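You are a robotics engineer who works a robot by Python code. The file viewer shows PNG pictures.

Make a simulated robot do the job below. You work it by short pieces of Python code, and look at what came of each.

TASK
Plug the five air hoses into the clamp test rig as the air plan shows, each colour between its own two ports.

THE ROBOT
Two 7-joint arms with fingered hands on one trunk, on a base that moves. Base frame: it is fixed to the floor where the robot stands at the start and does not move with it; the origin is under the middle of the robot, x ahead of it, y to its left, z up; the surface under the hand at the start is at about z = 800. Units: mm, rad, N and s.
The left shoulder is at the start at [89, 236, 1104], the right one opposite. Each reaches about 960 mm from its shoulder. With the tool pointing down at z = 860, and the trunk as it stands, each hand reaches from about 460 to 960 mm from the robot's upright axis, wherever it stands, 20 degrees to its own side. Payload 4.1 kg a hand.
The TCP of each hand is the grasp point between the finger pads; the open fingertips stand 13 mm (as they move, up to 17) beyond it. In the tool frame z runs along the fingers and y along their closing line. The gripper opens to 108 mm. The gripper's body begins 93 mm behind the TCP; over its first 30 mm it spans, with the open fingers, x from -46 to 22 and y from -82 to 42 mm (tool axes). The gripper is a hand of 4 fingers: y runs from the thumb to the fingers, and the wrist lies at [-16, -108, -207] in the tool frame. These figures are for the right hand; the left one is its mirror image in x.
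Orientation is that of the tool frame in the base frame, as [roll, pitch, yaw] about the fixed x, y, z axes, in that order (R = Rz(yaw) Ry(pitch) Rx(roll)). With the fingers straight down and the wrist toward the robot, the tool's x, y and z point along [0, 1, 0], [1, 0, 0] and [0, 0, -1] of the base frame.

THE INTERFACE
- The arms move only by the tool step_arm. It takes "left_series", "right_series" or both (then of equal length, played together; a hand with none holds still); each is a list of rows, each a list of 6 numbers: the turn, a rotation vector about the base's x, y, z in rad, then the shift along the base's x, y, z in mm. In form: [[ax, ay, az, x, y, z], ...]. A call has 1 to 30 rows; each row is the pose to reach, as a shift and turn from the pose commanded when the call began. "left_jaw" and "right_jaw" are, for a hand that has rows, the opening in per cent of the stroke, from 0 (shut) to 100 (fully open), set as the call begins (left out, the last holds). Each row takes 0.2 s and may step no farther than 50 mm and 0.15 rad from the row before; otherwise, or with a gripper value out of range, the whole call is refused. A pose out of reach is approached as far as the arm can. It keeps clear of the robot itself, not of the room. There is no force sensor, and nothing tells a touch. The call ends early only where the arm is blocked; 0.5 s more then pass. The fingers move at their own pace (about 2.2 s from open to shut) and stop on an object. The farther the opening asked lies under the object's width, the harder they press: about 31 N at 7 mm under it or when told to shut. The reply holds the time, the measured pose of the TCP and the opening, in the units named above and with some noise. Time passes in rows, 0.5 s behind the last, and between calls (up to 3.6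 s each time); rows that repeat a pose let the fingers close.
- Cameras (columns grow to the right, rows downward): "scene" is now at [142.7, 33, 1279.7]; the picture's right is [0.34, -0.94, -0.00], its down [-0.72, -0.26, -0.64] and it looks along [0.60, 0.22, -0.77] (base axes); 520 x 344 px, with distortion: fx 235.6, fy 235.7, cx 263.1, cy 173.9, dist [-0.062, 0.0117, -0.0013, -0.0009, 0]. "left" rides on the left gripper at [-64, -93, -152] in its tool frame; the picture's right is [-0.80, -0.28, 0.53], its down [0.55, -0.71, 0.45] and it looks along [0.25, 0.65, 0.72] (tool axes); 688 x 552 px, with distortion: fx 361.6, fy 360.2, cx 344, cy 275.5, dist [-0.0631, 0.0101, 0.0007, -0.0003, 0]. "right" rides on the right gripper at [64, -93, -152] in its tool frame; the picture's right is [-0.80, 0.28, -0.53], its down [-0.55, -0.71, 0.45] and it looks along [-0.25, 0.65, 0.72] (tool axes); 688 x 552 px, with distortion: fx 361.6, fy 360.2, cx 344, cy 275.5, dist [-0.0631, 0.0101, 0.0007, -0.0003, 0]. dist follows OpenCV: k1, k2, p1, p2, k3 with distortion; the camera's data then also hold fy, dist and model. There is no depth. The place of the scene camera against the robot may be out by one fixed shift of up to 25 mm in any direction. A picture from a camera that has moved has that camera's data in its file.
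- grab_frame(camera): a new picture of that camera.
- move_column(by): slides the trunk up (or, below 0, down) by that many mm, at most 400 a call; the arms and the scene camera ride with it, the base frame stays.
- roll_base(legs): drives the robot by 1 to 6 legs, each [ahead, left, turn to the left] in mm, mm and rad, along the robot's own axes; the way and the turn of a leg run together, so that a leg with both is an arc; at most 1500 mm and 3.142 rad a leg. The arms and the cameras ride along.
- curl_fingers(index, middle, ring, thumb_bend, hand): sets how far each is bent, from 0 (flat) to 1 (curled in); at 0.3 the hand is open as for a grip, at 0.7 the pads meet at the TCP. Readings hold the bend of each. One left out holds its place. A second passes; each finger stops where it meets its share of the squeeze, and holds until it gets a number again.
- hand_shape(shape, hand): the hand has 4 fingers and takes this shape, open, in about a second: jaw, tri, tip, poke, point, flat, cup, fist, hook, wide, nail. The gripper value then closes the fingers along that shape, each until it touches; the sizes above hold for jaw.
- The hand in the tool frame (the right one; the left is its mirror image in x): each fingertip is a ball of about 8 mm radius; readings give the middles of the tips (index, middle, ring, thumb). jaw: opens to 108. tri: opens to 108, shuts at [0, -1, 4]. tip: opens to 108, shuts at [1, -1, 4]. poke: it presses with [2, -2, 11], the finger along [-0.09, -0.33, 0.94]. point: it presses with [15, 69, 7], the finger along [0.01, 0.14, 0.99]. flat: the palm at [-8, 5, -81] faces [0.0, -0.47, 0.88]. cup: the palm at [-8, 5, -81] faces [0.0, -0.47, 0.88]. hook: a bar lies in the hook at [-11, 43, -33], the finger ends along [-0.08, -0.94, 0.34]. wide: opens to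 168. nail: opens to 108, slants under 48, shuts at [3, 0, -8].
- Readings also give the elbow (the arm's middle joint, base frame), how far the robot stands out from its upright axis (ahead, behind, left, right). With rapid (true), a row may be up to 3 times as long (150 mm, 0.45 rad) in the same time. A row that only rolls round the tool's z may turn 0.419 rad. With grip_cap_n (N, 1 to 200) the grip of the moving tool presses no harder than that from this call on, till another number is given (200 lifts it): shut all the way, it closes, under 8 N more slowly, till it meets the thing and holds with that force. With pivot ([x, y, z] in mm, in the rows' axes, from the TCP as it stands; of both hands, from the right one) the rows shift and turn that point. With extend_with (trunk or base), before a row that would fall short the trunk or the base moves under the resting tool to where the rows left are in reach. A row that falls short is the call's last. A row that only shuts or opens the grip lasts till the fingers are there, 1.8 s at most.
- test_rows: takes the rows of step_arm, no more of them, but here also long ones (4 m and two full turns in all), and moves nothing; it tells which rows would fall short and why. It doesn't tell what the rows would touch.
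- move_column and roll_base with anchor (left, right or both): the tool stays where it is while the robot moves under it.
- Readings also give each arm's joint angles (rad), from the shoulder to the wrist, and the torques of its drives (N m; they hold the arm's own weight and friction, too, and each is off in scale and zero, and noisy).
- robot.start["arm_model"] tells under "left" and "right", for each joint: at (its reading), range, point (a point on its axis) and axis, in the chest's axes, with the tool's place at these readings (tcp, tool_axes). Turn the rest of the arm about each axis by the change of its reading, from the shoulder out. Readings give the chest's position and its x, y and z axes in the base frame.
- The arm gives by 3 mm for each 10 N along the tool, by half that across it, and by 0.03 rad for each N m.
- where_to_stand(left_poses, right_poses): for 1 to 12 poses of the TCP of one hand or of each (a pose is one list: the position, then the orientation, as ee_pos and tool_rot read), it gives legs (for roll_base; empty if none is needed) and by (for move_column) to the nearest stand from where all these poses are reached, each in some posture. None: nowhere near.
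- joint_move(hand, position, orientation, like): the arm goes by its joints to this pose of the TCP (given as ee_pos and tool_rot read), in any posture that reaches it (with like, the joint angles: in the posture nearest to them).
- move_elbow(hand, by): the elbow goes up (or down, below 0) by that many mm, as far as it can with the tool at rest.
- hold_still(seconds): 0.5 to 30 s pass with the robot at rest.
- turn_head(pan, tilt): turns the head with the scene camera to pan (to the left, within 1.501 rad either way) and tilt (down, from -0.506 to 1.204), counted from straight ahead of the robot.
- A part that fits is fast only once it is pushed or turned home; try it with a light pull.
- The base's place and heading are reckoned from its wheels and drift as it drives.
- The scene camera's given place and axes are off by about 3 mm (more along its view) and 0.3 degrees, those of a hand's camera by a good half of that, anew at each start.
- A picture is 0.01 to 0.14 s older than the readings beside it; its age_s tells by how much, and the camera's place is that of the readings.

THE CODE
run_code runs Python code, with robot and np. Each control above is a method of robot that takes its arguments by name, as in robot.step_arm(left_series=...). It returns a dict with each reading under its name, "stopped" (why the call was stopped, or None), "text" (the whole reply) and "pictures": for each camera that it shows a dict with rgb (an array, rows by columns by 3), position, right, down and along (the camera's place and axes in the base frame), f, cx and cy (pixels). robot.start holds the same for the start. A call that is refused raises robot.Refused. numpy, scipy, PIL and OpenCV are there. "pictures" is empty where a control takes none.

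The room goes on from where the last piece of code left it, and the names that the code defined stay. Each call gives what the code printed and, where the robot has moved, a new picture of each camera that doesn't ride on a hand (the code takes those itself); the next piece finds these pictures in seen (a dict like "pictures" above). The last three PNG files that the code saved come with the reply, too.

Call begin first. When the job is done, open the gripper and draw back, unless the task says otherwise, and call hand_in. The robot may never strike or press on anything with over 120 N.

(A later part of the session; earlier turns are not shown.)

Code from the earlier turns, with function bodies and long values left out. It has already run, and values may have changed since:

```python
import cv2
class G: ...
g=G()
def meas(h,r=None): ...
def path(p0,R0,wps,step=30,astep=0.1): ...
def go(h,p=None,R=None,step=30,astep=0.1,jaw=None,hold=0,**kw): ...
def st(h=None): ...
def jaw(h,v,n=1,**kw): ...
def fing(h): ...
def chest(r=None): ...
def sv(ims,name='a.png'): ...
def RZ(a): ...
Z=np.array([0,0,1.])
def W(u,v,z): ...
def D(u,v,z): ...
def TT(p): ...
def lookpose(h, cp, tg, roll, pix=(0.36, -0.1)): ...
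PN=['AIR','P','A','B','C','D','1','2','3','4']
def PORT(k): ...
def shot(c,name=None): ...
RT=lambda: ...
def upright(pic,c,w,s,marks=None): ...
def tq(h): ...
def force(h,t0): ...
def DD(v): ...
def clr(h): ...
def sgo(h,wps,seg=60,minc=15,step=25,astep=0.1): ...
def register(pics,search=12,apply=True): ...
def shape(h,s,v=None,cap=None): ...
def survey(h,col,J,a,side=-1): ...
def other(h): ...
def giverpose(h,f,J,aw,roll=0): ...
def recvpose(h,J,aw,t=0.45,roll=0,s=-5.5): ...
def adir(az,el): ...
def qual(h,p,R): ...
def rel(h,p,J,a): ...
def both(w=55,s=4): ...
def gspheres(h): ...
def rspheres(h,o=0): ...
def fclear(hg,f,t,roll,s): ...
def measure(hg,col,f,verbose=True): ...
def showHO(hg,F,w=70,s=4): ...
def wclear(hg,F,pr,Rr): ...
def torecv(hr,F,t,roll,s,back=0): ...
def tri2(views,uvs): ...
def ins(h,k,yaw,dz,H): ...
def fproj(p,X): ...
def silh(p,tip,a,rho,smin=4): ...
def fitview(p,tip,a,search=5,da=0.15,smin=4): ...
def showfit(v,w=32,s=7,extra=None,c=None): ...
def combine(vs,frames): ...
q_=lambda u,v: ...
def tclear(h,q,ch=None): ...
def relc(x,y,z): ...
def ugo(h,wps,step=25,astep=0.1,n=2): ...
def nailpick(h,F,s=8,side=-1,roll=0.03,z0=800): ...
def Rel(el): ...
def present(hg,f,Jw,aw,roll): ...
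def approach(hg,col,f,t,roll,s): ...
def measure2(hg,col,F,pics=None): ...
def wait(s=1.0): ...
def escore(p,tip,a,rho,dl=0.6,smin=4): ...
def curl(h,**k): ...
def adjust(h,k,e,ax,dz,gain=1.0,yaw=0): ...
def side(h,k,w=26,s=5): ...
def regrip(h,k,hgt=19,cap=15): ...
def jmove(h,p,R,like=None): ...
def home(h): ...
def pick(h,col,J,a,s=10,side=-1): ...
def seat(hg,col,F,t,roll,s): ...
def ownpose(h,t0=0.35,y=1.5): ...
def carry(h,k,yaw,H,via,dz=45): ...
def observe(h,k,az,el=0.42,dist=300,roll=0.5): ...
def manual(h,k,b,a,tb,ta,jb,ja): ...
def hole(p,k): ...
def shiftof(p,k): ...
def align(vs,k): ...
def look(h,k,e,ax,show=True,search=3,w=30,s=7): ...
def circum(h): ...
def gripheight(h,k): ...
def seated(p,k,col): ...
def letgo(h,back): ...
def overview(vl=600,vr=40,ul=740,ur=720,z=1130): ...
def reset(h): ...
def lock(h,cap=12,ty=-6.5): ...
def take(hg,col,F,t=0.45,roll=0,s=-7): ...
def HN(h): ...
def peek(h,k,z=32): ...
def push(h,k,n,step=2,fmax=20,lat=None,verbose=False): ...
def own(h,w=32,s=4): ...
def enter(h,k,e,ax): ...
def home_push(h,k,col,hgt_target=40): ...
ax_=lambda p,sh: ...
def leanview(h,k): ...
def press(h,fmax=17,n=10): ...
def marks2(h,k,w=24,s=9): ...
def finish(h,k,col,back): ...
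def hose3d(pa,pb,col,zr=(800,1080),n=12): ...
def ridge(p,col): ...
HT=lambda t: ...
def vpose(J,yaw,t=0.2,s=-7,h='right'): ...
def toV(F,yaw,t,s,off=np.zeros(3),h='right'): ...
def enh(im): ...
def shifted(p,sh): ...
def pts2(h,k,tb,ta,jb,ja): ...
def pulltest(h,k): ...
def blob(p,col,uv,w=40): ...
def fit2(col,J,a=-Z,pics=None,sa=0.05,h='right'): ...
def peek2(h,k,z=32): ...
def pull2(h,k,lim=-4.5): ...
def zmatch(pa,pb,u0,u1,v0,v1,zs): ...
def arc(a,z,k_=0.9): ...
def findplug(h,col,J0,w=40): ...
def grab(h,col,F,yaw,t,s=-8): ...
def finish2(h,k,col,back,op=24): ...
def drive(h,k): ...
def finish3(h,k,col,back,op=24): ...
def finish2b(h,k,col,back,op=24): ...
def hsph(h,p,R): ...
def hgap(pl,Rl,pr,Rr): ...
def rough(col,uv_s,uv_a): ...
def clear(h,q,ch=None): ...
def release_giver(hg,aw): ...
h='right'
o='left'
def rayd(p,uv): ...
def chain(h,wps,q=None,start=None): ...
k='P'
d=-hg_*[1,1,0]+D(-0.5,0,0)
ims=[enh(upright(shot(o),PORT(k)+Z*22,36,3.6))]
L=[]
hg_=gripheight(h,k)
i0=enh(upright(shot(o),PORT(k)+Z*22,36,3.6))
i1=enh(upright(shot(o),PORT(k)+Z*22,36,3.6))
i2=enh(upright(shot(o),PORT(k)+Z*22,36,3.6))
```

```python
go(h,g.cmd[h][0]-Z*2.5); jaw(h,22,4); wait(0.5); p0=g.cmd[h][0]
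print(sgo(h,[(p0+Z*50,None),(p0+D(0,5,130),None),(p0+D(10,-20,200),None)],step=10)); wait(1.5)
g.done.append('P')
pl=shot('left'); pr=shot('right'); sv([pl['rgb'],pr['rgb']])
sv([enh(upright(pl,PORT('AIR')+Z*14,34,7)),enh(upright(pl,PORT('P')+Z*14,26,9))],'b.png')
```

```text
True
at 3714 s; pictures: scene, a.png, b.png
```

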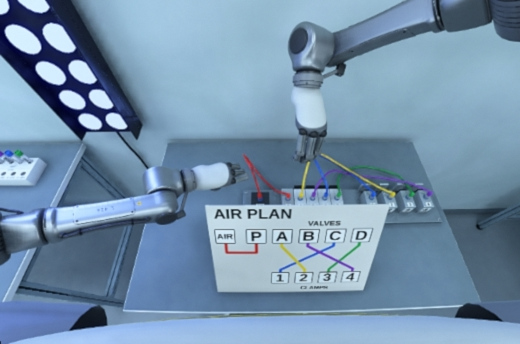

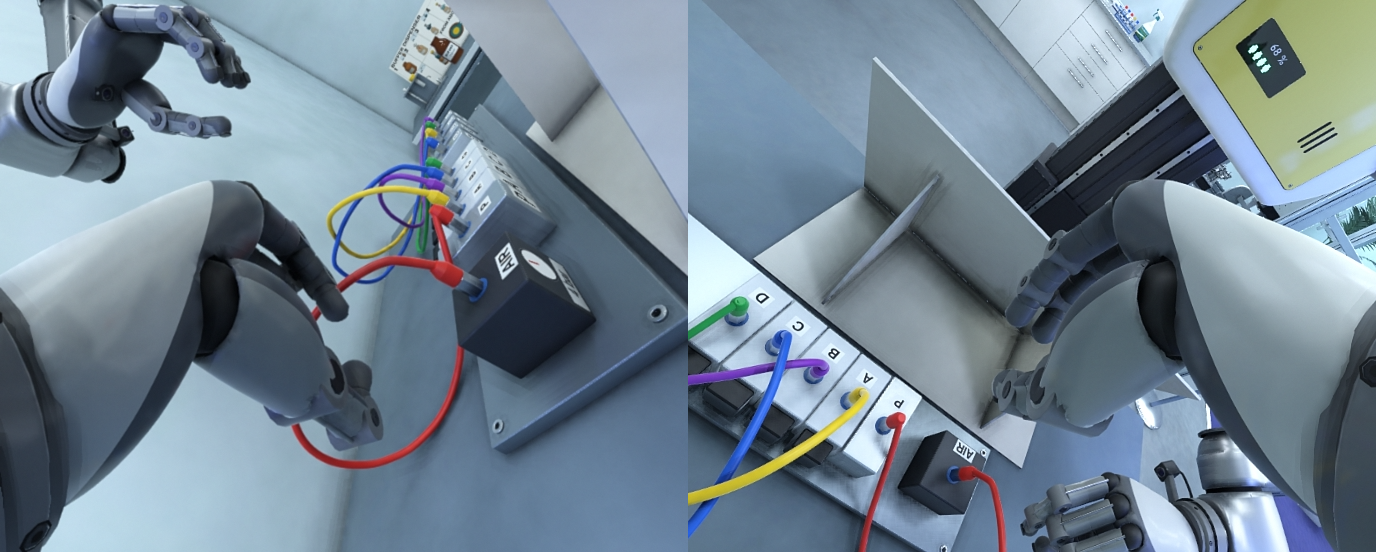

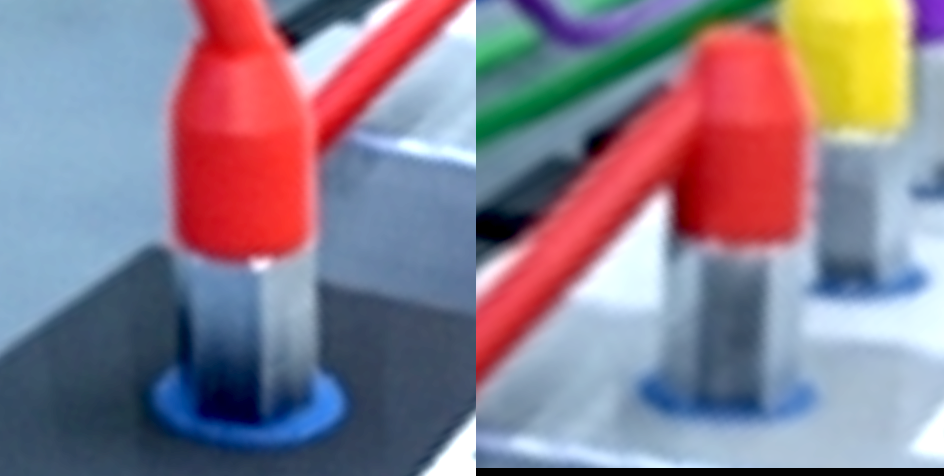

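```python
def avgshot(cam,n=4):
    ps=[shot(cam) for _ in range(n)]; p=dict(ps[-1]); p['rgb']=np.mean([x['rgb'].astype(float) for x in ps],0).round().astype(np.uint8); return p
pl=avgshot('left')
out=[]
for kk in 'ABCD':
    dist=np.linalg.norm(PORT(kk)-pl['position']); w=24*330/dist
    out.append(enh(upright(pl,PORT(kk)+Z*12,w,160/w)))
sv([cv2.resize(x,(320,320)) for x in out])
for kk,col in (('AIR','red'),('P','red'),('A','yellow'),('B','purple'),('C','blue'),('D','green')): print(kk,seated(pl,kk,col))
print(TT(chest()[0]))
for tgk,az,el,d,roll in [('2',-2.0,0.3,300,-0.5),('2',-2.2,0.3,280,-0.5),('3',-2.3,0.3,260,-0.3),('3',-2.6,0.3,260,-0.3),('2',-2.6,0.3,260,0)]:
    c=PORT(tgk)+Z*10; p,R=lookpose('right',c+adir(az,el)*d,c,roll,pix=(0.3,-0.15)); X,r_=hsph('right',p,R)
    print(tgk,az,np.round(TT(p)),qual('right',p,R),'low',round((X[:,2]-r_).min()))
```

```text
AIR (16.5, 83)
P (16.4, 59)
A (15.9, 48)
B (16.2, 44)
C (19.8, 37)
D (15.9, 37)
[ 129.683  380.504 1377.   ]
2 -2.0 [ 629. -170.  918.] m 0.48 clr [288. 262.] q [ 0.63  1.26 -1.87  0.96  0.6   1.37  0.06] low 900
2 -2.2 [ 612. -156.  912.] m 0.48 clr [268. 279.] q [ 0.54  1.39 -1.75  1.31  0.75  1.1  -0.09] low 894
3 -2.3 [ 608. -208.  891.] m 0.47 clr [317. 275.] q [ 0.53  1.3  -1.82  1.08  0.85  1.2   0.17] low 873
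3 -2.6 [ 573. -203.  891.] m 0.48 clr [291. 311.] q [ 0.38  1.46 -1.65  1.51  1.2   0.96 -0.16] low 873
2 -2.6 [ 564. -139.  868.] m 0.48 clr [230. 313.] q [ 0.35  1.42 -1.6   1.63  1.28  0.86 -0.02] low 850
at 3714 s; pictures: a.png
```

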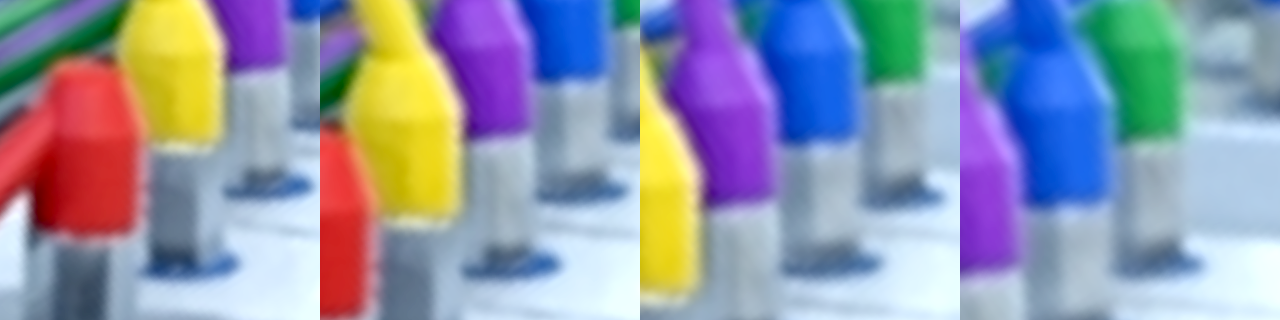

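```python
def plugsgap(hh,p,R):
    X,r_=hsph(hh,p,R); P_=np.array([PORT(kk)+Z*z for kk in PN for z in (10,35,55)])
    return round(float((np.linalg.norm(X[:,None]-P_[None],axis=2)-r_[:,None]).min())),round(float((X[:,2]-r_).min()))
for tg,az,el,d in [((PORT('3')+PORT('4'))/2,-2.5,0.25,220),((PORT('1')+PORT('2'))/2,-2.5,0.25,220),(PORT('C'),-2.05,0.25,240)]:
    for roll in (-0.3,-0.6,-0.9):
        c=tg+Z*10; p,R=lookpose('right',c+adir(az,el)*d,c,roll,pix=(0.55,-0.15))
        print(np.round(TT(tg)),roll,np.round(TT(p)),qual('right',p,R),plugsgap('right',p,R))
```

```text
[ 607. -122.  862.] -0.3 [ 619. -242.  879.] m 0.48 clr [311. 269.] q [ 0.42  1.25 -1.7   1.1   1.24  1.19  0.25] (72, 861)
[ 607. -122.  862.] -0.6 [ 624. -236.  909.] m 0.49 clr [321. 273.] q [ 0.4   1.32 -1.65  1.22  1.2   1.21 -0.07] (63, 891)
[ 607. -122.  862.] -0.9 [ 623. -223.  937.] m 0.49 clr [310. 283.] q [ 0.38  1.38 -1.6   1.34  1.16  1.23 -0.39] (56, 900)
[607.   4. 862.] -0.3 [ 619. -116.  879.] m 0.49 clr [196. 269.] q [ 0.31  1.32 -1.45  1.59  1.35  0.93 -0.16] (2, 861)
[607.   4. 862.] -0.6 [ 624. -110.  909.] m 0.49 clr [196. 273.] q [ 0.25  1.36 -1.36  1.67  1.3   0.93 -0.45] (9, 891)
[607.   4. 862.] -0.9 [623. -97. 937.] m 0.49 clr [191. 283.] q [ 0.18  1.39 -1.25  1.76  1.22  0.93 -0.74] (9, 900)
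[607. 190. 862.] -0.3 [661.  70. 883.] m 0.49 clr [110. 218.] q [ 0.41  1.15 -1.38  1.6   0.86  0.68  0.05] (-14, 865)
[607. 190. 862.] -0.6 [663.  78. 913.] m 0.50 clr [109. 229.] q [ 0.35  1.17 -1.29  1.67  0.78  0.68 -0.19] (2, 895)
[607. 190. 862.] -0.9 [656.  90. 941.] m 0.50 clr [100. 248.] q [ 0.29  1.19 -1.2   1.74  0.68  0.69 -0.43] (13, 904)
at 3714 s; pictures: none, as the robot has not moved
```

```python
cands=[]
for nm,tg,az,el,d in [('34',(PORT('3')+PORT('4'))/2,-2.7,0.25,240),('23',(PORT('2')+PORT('3'))/2,-2.9,0.25,260),('12',(PORT('1')+PORT('2'))/2,-2.9,0.25,260),('12',(PORT('1')+PORT('2'))/2,-2.7,0.25,270),('C',PORT('C'),-2.1,0.25,280)]:
    for roll,pix in ((-0.6,(0.3,-0.15)),(-0.9,(0.4,-0.15)),(-1.3,(0.55,0.0))):
        c=tg+Z*10; p,R=lookpose('right',c+adir(az,el)*d,c,roll,pix=pix)
        print(len(cands),nm,az,roll,np.round(TT(p)),qual('right',p,R),plugsgap('right',p,R)); cands.append((p,R))
```

```text
0 34 -2.7 -0.6 [ 584. -219.  904.] m 0.48 clr [291. 310.] q [ 0.28  1.47 -1.5   1.57  1.3   0.96 -0.54] (41, 886)
1 34 -2.7 -0.9 [ 586. -217.  935.] m 0.49 clr [279. 317.] q [ 0.25  1.5  -1.47  1.64  1.33  1.05 -0.79] (51, 905)
2 34 -2.7 -1.3 [ 576. -178.  974.] m 0.49 clr [242. 341.] q [ 0.26  1.51 -1.53  1.67  1.16  1.24 -1.  ] (51, 904)
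3 23 -2.9 -0.6 [ 546. -155.  909.] m 0.48 clr [194. 346.] q [-0.13  1.47 -0.98  1.95  1.69  0.81 -1.05] (43, 891)
4 23 -2.9 -0.9 [ 549. -153.  940.] m 0.39 clr [193. 351.] q [-0.25  1.45 -0.83  2.    1.64  0.86 -1.27] (44, 910)
5 23 -2.9 -1.3 [ 547. -113.  979.] m 0.35 clr [159. 366.] q [-0.22  1.47 -0.95  2.04  1.38  1.01 -1.4 ] (71, 909)
6 12 -2.9 -0.6 [546. -92. 909.] m 0.40 clr [133. 346.] q [-0.57  0.67 -0.03  2.03  0.94 -0.07 -0.89] (43, 891)
7 12 -2.9 -0.9 [549. -90. 940.] m 0.35 clr [132. 351.] q [-0.6   0.65 -0.06  2.06  0.72  0.05 -0.9 ] (44, 910)
8 12 -2.9 -1.3 [547. -50. 979.] m 0.30 clr [ 96. 366.] q [-0.61  0.86 -0.23  2.09  0.78  0.35 -1.17] (71, 909)
9 12 -2.7 -0.6 [ 558. -106.  912.] m 0.49 clr [177. 337.] q [-0.1   1.45 -0.99  1.95  1.46  0.71 -0.95] (34, 894)
10 12 -2.7 -0.9 [ 560. -104.  942.] m 0.44 clr [163. 344.] q [-0.18  1.45 -0.91  2.    1.43  0.79 -1.16] (37, 913)
11 12 -2.7 -1.3 [550. -65. 982.] m 0.40 clr [127. 367.] q [-0.11  1.48 -1.08  2.03  1.19  0.97 -1.3 ] (71, 911)
12 C -2.1 -0.6 [623.  63. 913.] m 0.49 clr [ 98. 273.] q [ 0.27  1.27 -1.23  1.78  0.6   0.55 -0.32] (-6, 895)
13 C -2.1 -0.9 [624.  67. 944.] m 0.50 clr [ 78. 285.] q [ 0.19  1.28 -1.14  1.84  0.63  0.6  -0.57] (15, 914)
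14 C -2.1 -1.3 [594.  93. 983.] m 0.51 clr [ 36. 318.] q [ 0.26  1.32 -1.28  1.86  0.53  0.84 -0.78] (59, 913)
at 3714 s; pictures: none, as the robot has not moved
```

```python
p0,R0=g.cmd[h]; p1,R1=cands[1]
wp=[(W(640,150,1160),RZ(2.4)@RT()),(W(640,-100,1150),RZ(1.4)@RT()),(p1+D(0,-40,140),R1),(p1,R1)]
chain(h,wp)
```

```text
[ 640.  150. 1160.] m 0.35 [119. 107.] [ 1.81  1.11 -2.21  1.62 -0.46  1.2   0.96]
[ 640. -100. 1150.] m 0.20 [178. 134.] [ 1.73  1.61 -2.37  1.5  -0.32  1.03  1.2 ]
[ 586. -257. 1075.] m 0.10 [258. 229.] [ 1.2   1.77 -2.46  1.82  1.37  1.16 -0.66]
[ 586. -217.  935.] m 0.10 [279. 317.] [ 0.9   1.38 -2.41  1.64  1.62  1.42 -0.82]
at 3714 s; pictures: none, as the robot has not moved
```

```python
print(sgo(h,wp[:3]),clr(h)); print(sgo(h,wp[3:],step=15),clr(h)); wait(0.8); st(h)
pr=avgshot('right')
def feet(p,ks,wmm=24):
    out=[]
    for kk in ks:
        w=wmm*361/np.linalg.norm(PORT(kk)-p['position'])*1.05
        out.append(cv2.resize(enh(upright(p,PORT(kk)+Z*12,w,165/w)),(330,330)))
    return out
sv(feet(pr,'1234')); sv([pr['rgb']],'b.png')
```

```text
True [323. 321.]
True [281. 320.]
right [ 553.8 -281.7  935.6] [2.426 0.716 1.93 ] w 25.3 q [ 0.733  1.452 -2.147  1.644  1.524  1.293 -0.819] elb [280.4, -257.2, 1344.8] err [-0.614 -0.276  1.016] [ 0.009  0.006 -0.003]
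at 3736 s; pictures: scene, a.png, b.png
```

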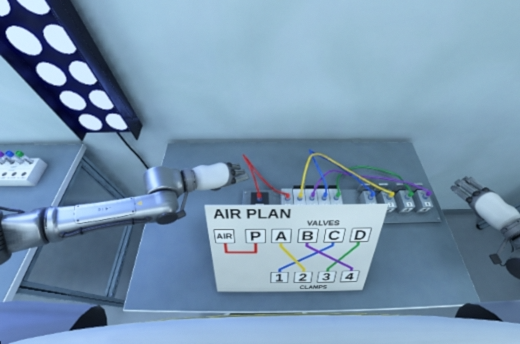

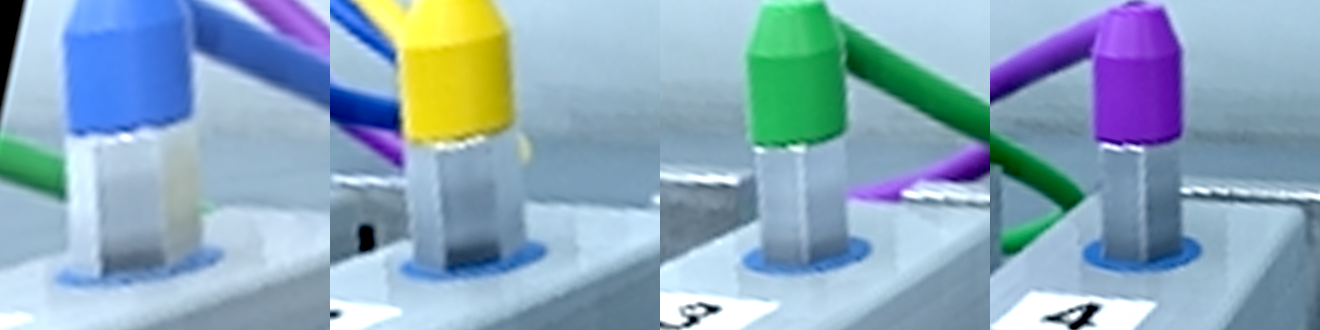

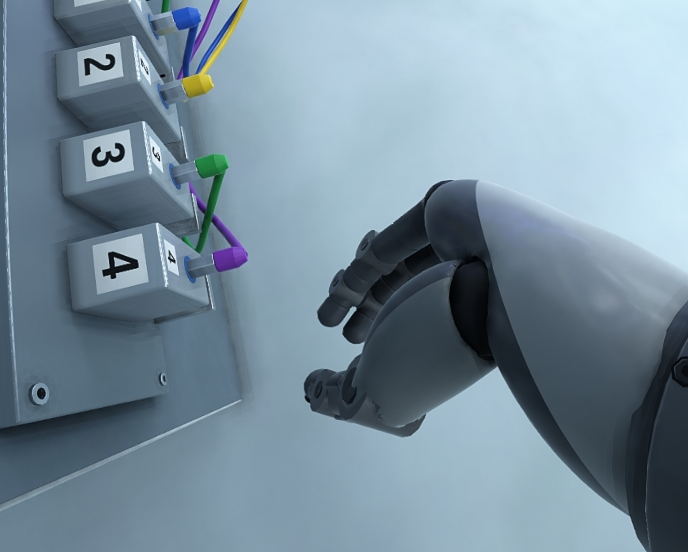

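```python
c=PORT('C')+Z*10; p,R=lookpose('right',c+adir(-2.05,0.27)*300,c,-1.2,pix=(0.55,-0.05)); print(TT(p),plugsgap(h,p,R))
p11,R11=cands[11]
wp=[(g.cmd[h][0]+D(-20,0,70),R11),(p11+Z*30,R11),(p,R)]; chain(h,wp)
for a,b in zip([g.cmd[h]]+wp[:-1],wp): print([plugsgap(h,*x)[0] for x in path(*a,[b],30,0.15)])
```

```text
[604.411  66.395 984.915] (54, 924)
[ 566. -217. 1005.] m 0.40 [276. 329.] [ 0.72  1.54 -2.17  1.64  1.28  1.47 -0.98]
[ 550.  -65. 1012.] m 0.40 [124. 354.] [ 0.76  1.56 -2.14  2.11  1.38  1.3  -1.41]
[604.  66. 985.] m 0.38 [ 62. 308.] [ 0.95  1.33 -2.19  1.87  0.97  1.13 -0.98]
[62, 78, 97]
[88, 83, 86, 90, 90, 95]
[83, 74, 66, 56, 54]
at 3736 s; pictures: none, as the robot has not moved
```

```python
print(sgo(h,wp,step=18),clr(h)); wait(0.8)
pr=avgshot('right'); sv(feet(pr,'DCBA')); sv([pr['rgb']],'b.png')
```

```text
True [ 59. 313.]
at 3745 s; pictures: scene, a.png, b.png
```

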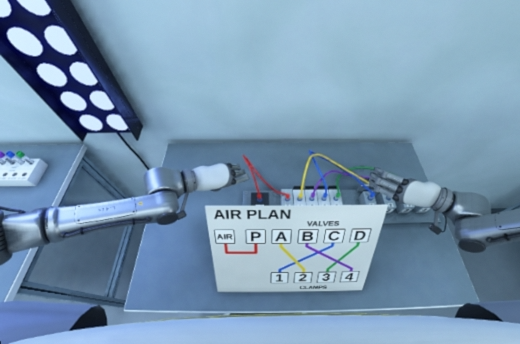

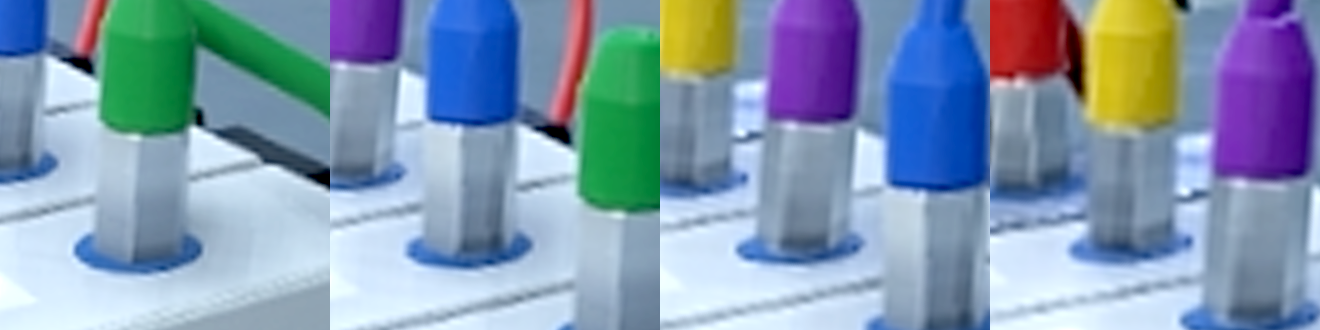

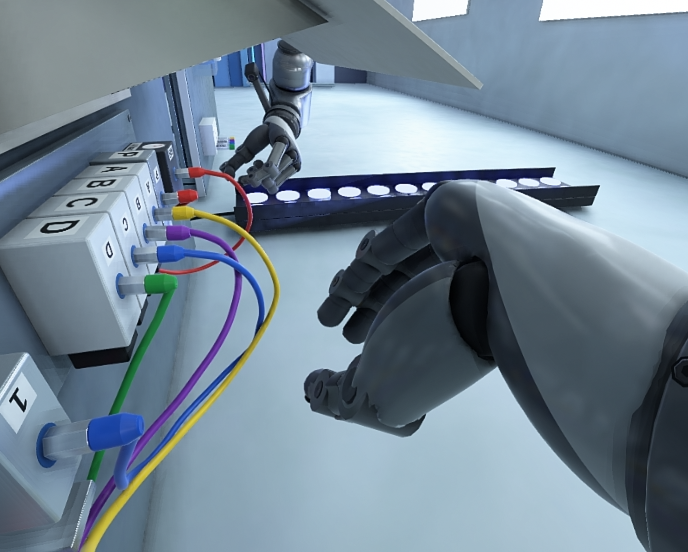

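```python
p,R=g.cmd[h]; wpR=[(p+D(-10,-70,60),R),(W(540,-170,1130),R)]; chain(h,wpR)
pL,RL=g.cmd[o]; wpL=[(pL+D(0,70,40),RL),(W(600,690,1120),RL)]; chain(o,wpL)
print(sgo(h,wpR,step=20),clr(h)); print(sgo(o,wpL,step=20),clr(o))
shape(o,'jaw',100); jaw(h,100,10,grip_cap_n=200); wait(5); st()
ps_=avgshot('scene'); sv([cv2.resize(ps_['rgb'][110:310,170:460],None,fx=4,fy=4,interpolation=cv2.INTER_CUBIC)])
sv([shot('left')['rgb'],shot('right')['rgb']],'b.png')
```

```text
[ 594.   -4. 1045.] m 0.42 [ 71. 311.] [ 0.95  1.52 -2.15  1.84  0.8   1.19 -0.78]
[ 540. -170. 1130.] m 0.36 [126. 326.] [ 0.96  1.74 -2.21  1.54  0.61  1.59 -0.49]
[640. 537. 965.] m 0.51 [ 86. 221.] [ 0.63  1.18 -1.45  2.    0.83  0.25 -0.39]
[ 600.  690. 1120.] m 0.38 [ 98. 210.] [ 0.94  1.72 -1.76  2.12  0.48  0.64  0.09]
True [273. 376.]
True [197. 216.]
left [ 674.4  616.6 1118.7] [ 2.559 -0.419  0.135] w 104.3 q [ 0.848  1.73  -1.66   2.133  0.457  0.625  0.099] elb [388.4, 951.2, 1444.3] err [-0.948 -0.943 -1.3  ] [-0.    -0.     0.002]
right [ 514.1 -229.  1130.1] [2.258 0.873 2.569] w 105.3 q [ 0.846  1.756 -2.077  1.545  0.595  1.576 -0.475] elb [217.7, -261.6, 1444.3] err [-0.199  0.371  0.1  ] [ 0.003  0.004 -0.003]
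at 3767 s; pictures: scene, a.png, b.png
```

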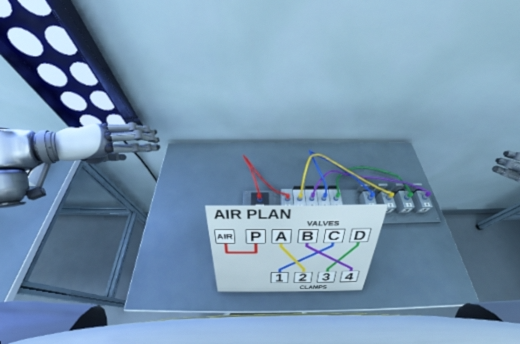

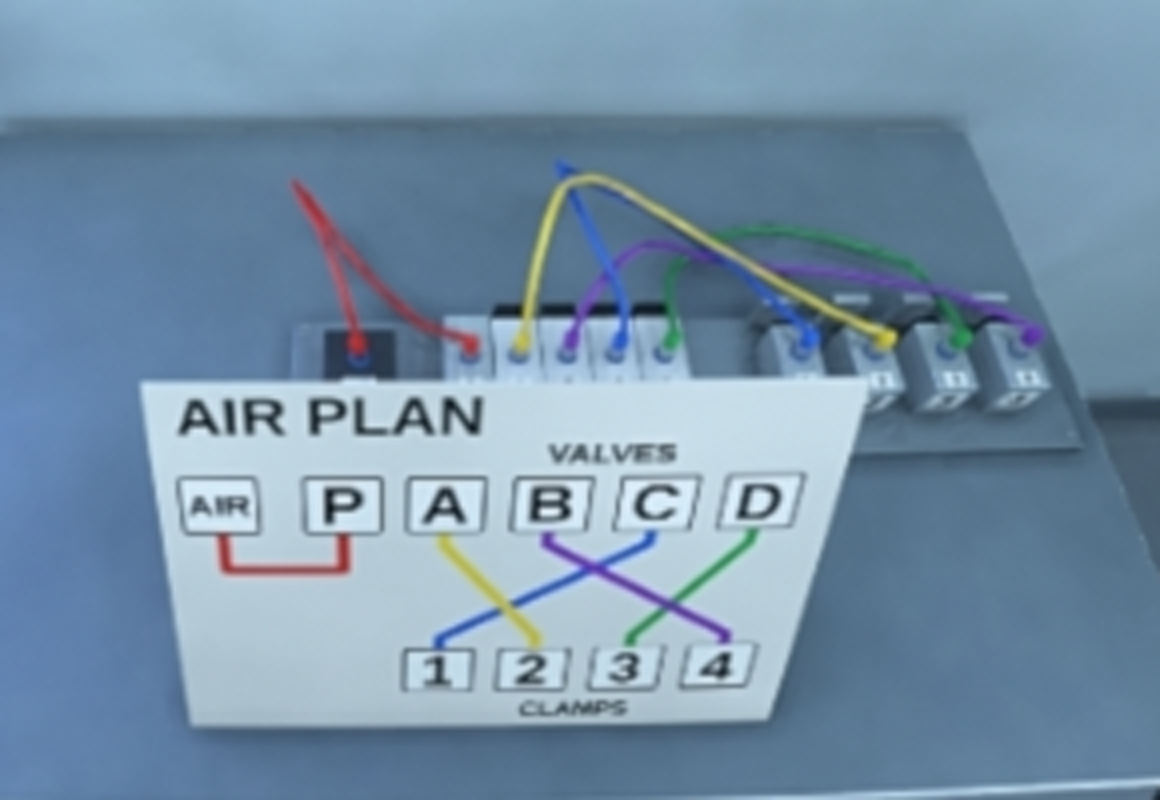

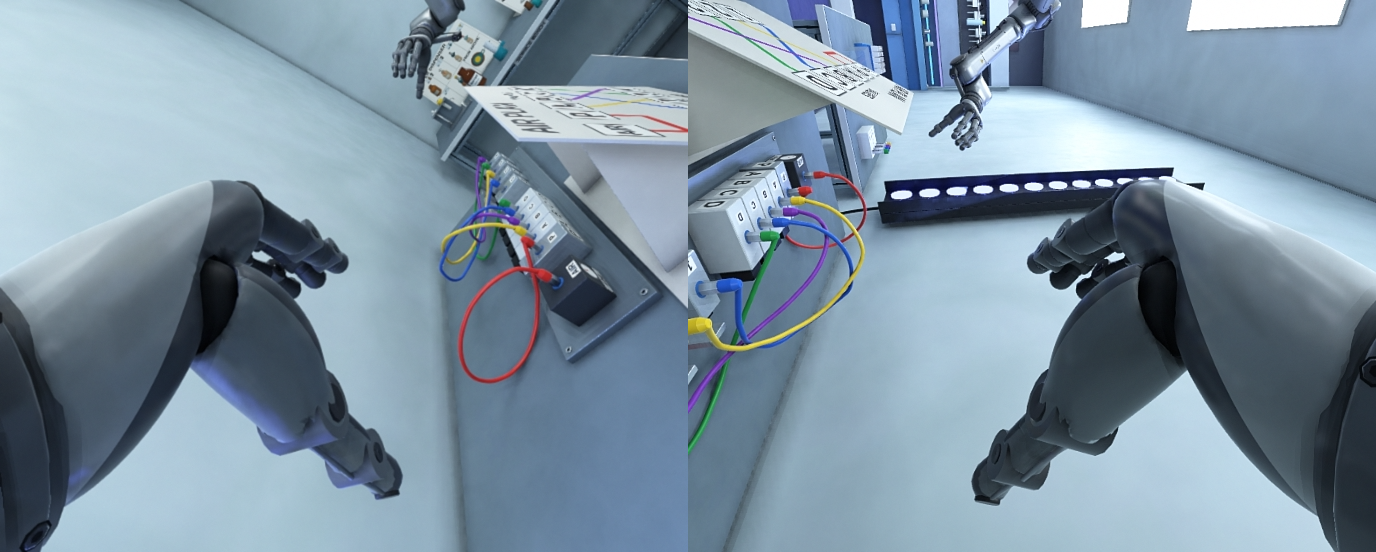

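Request:
hand_in()

```text
Handed in.
```

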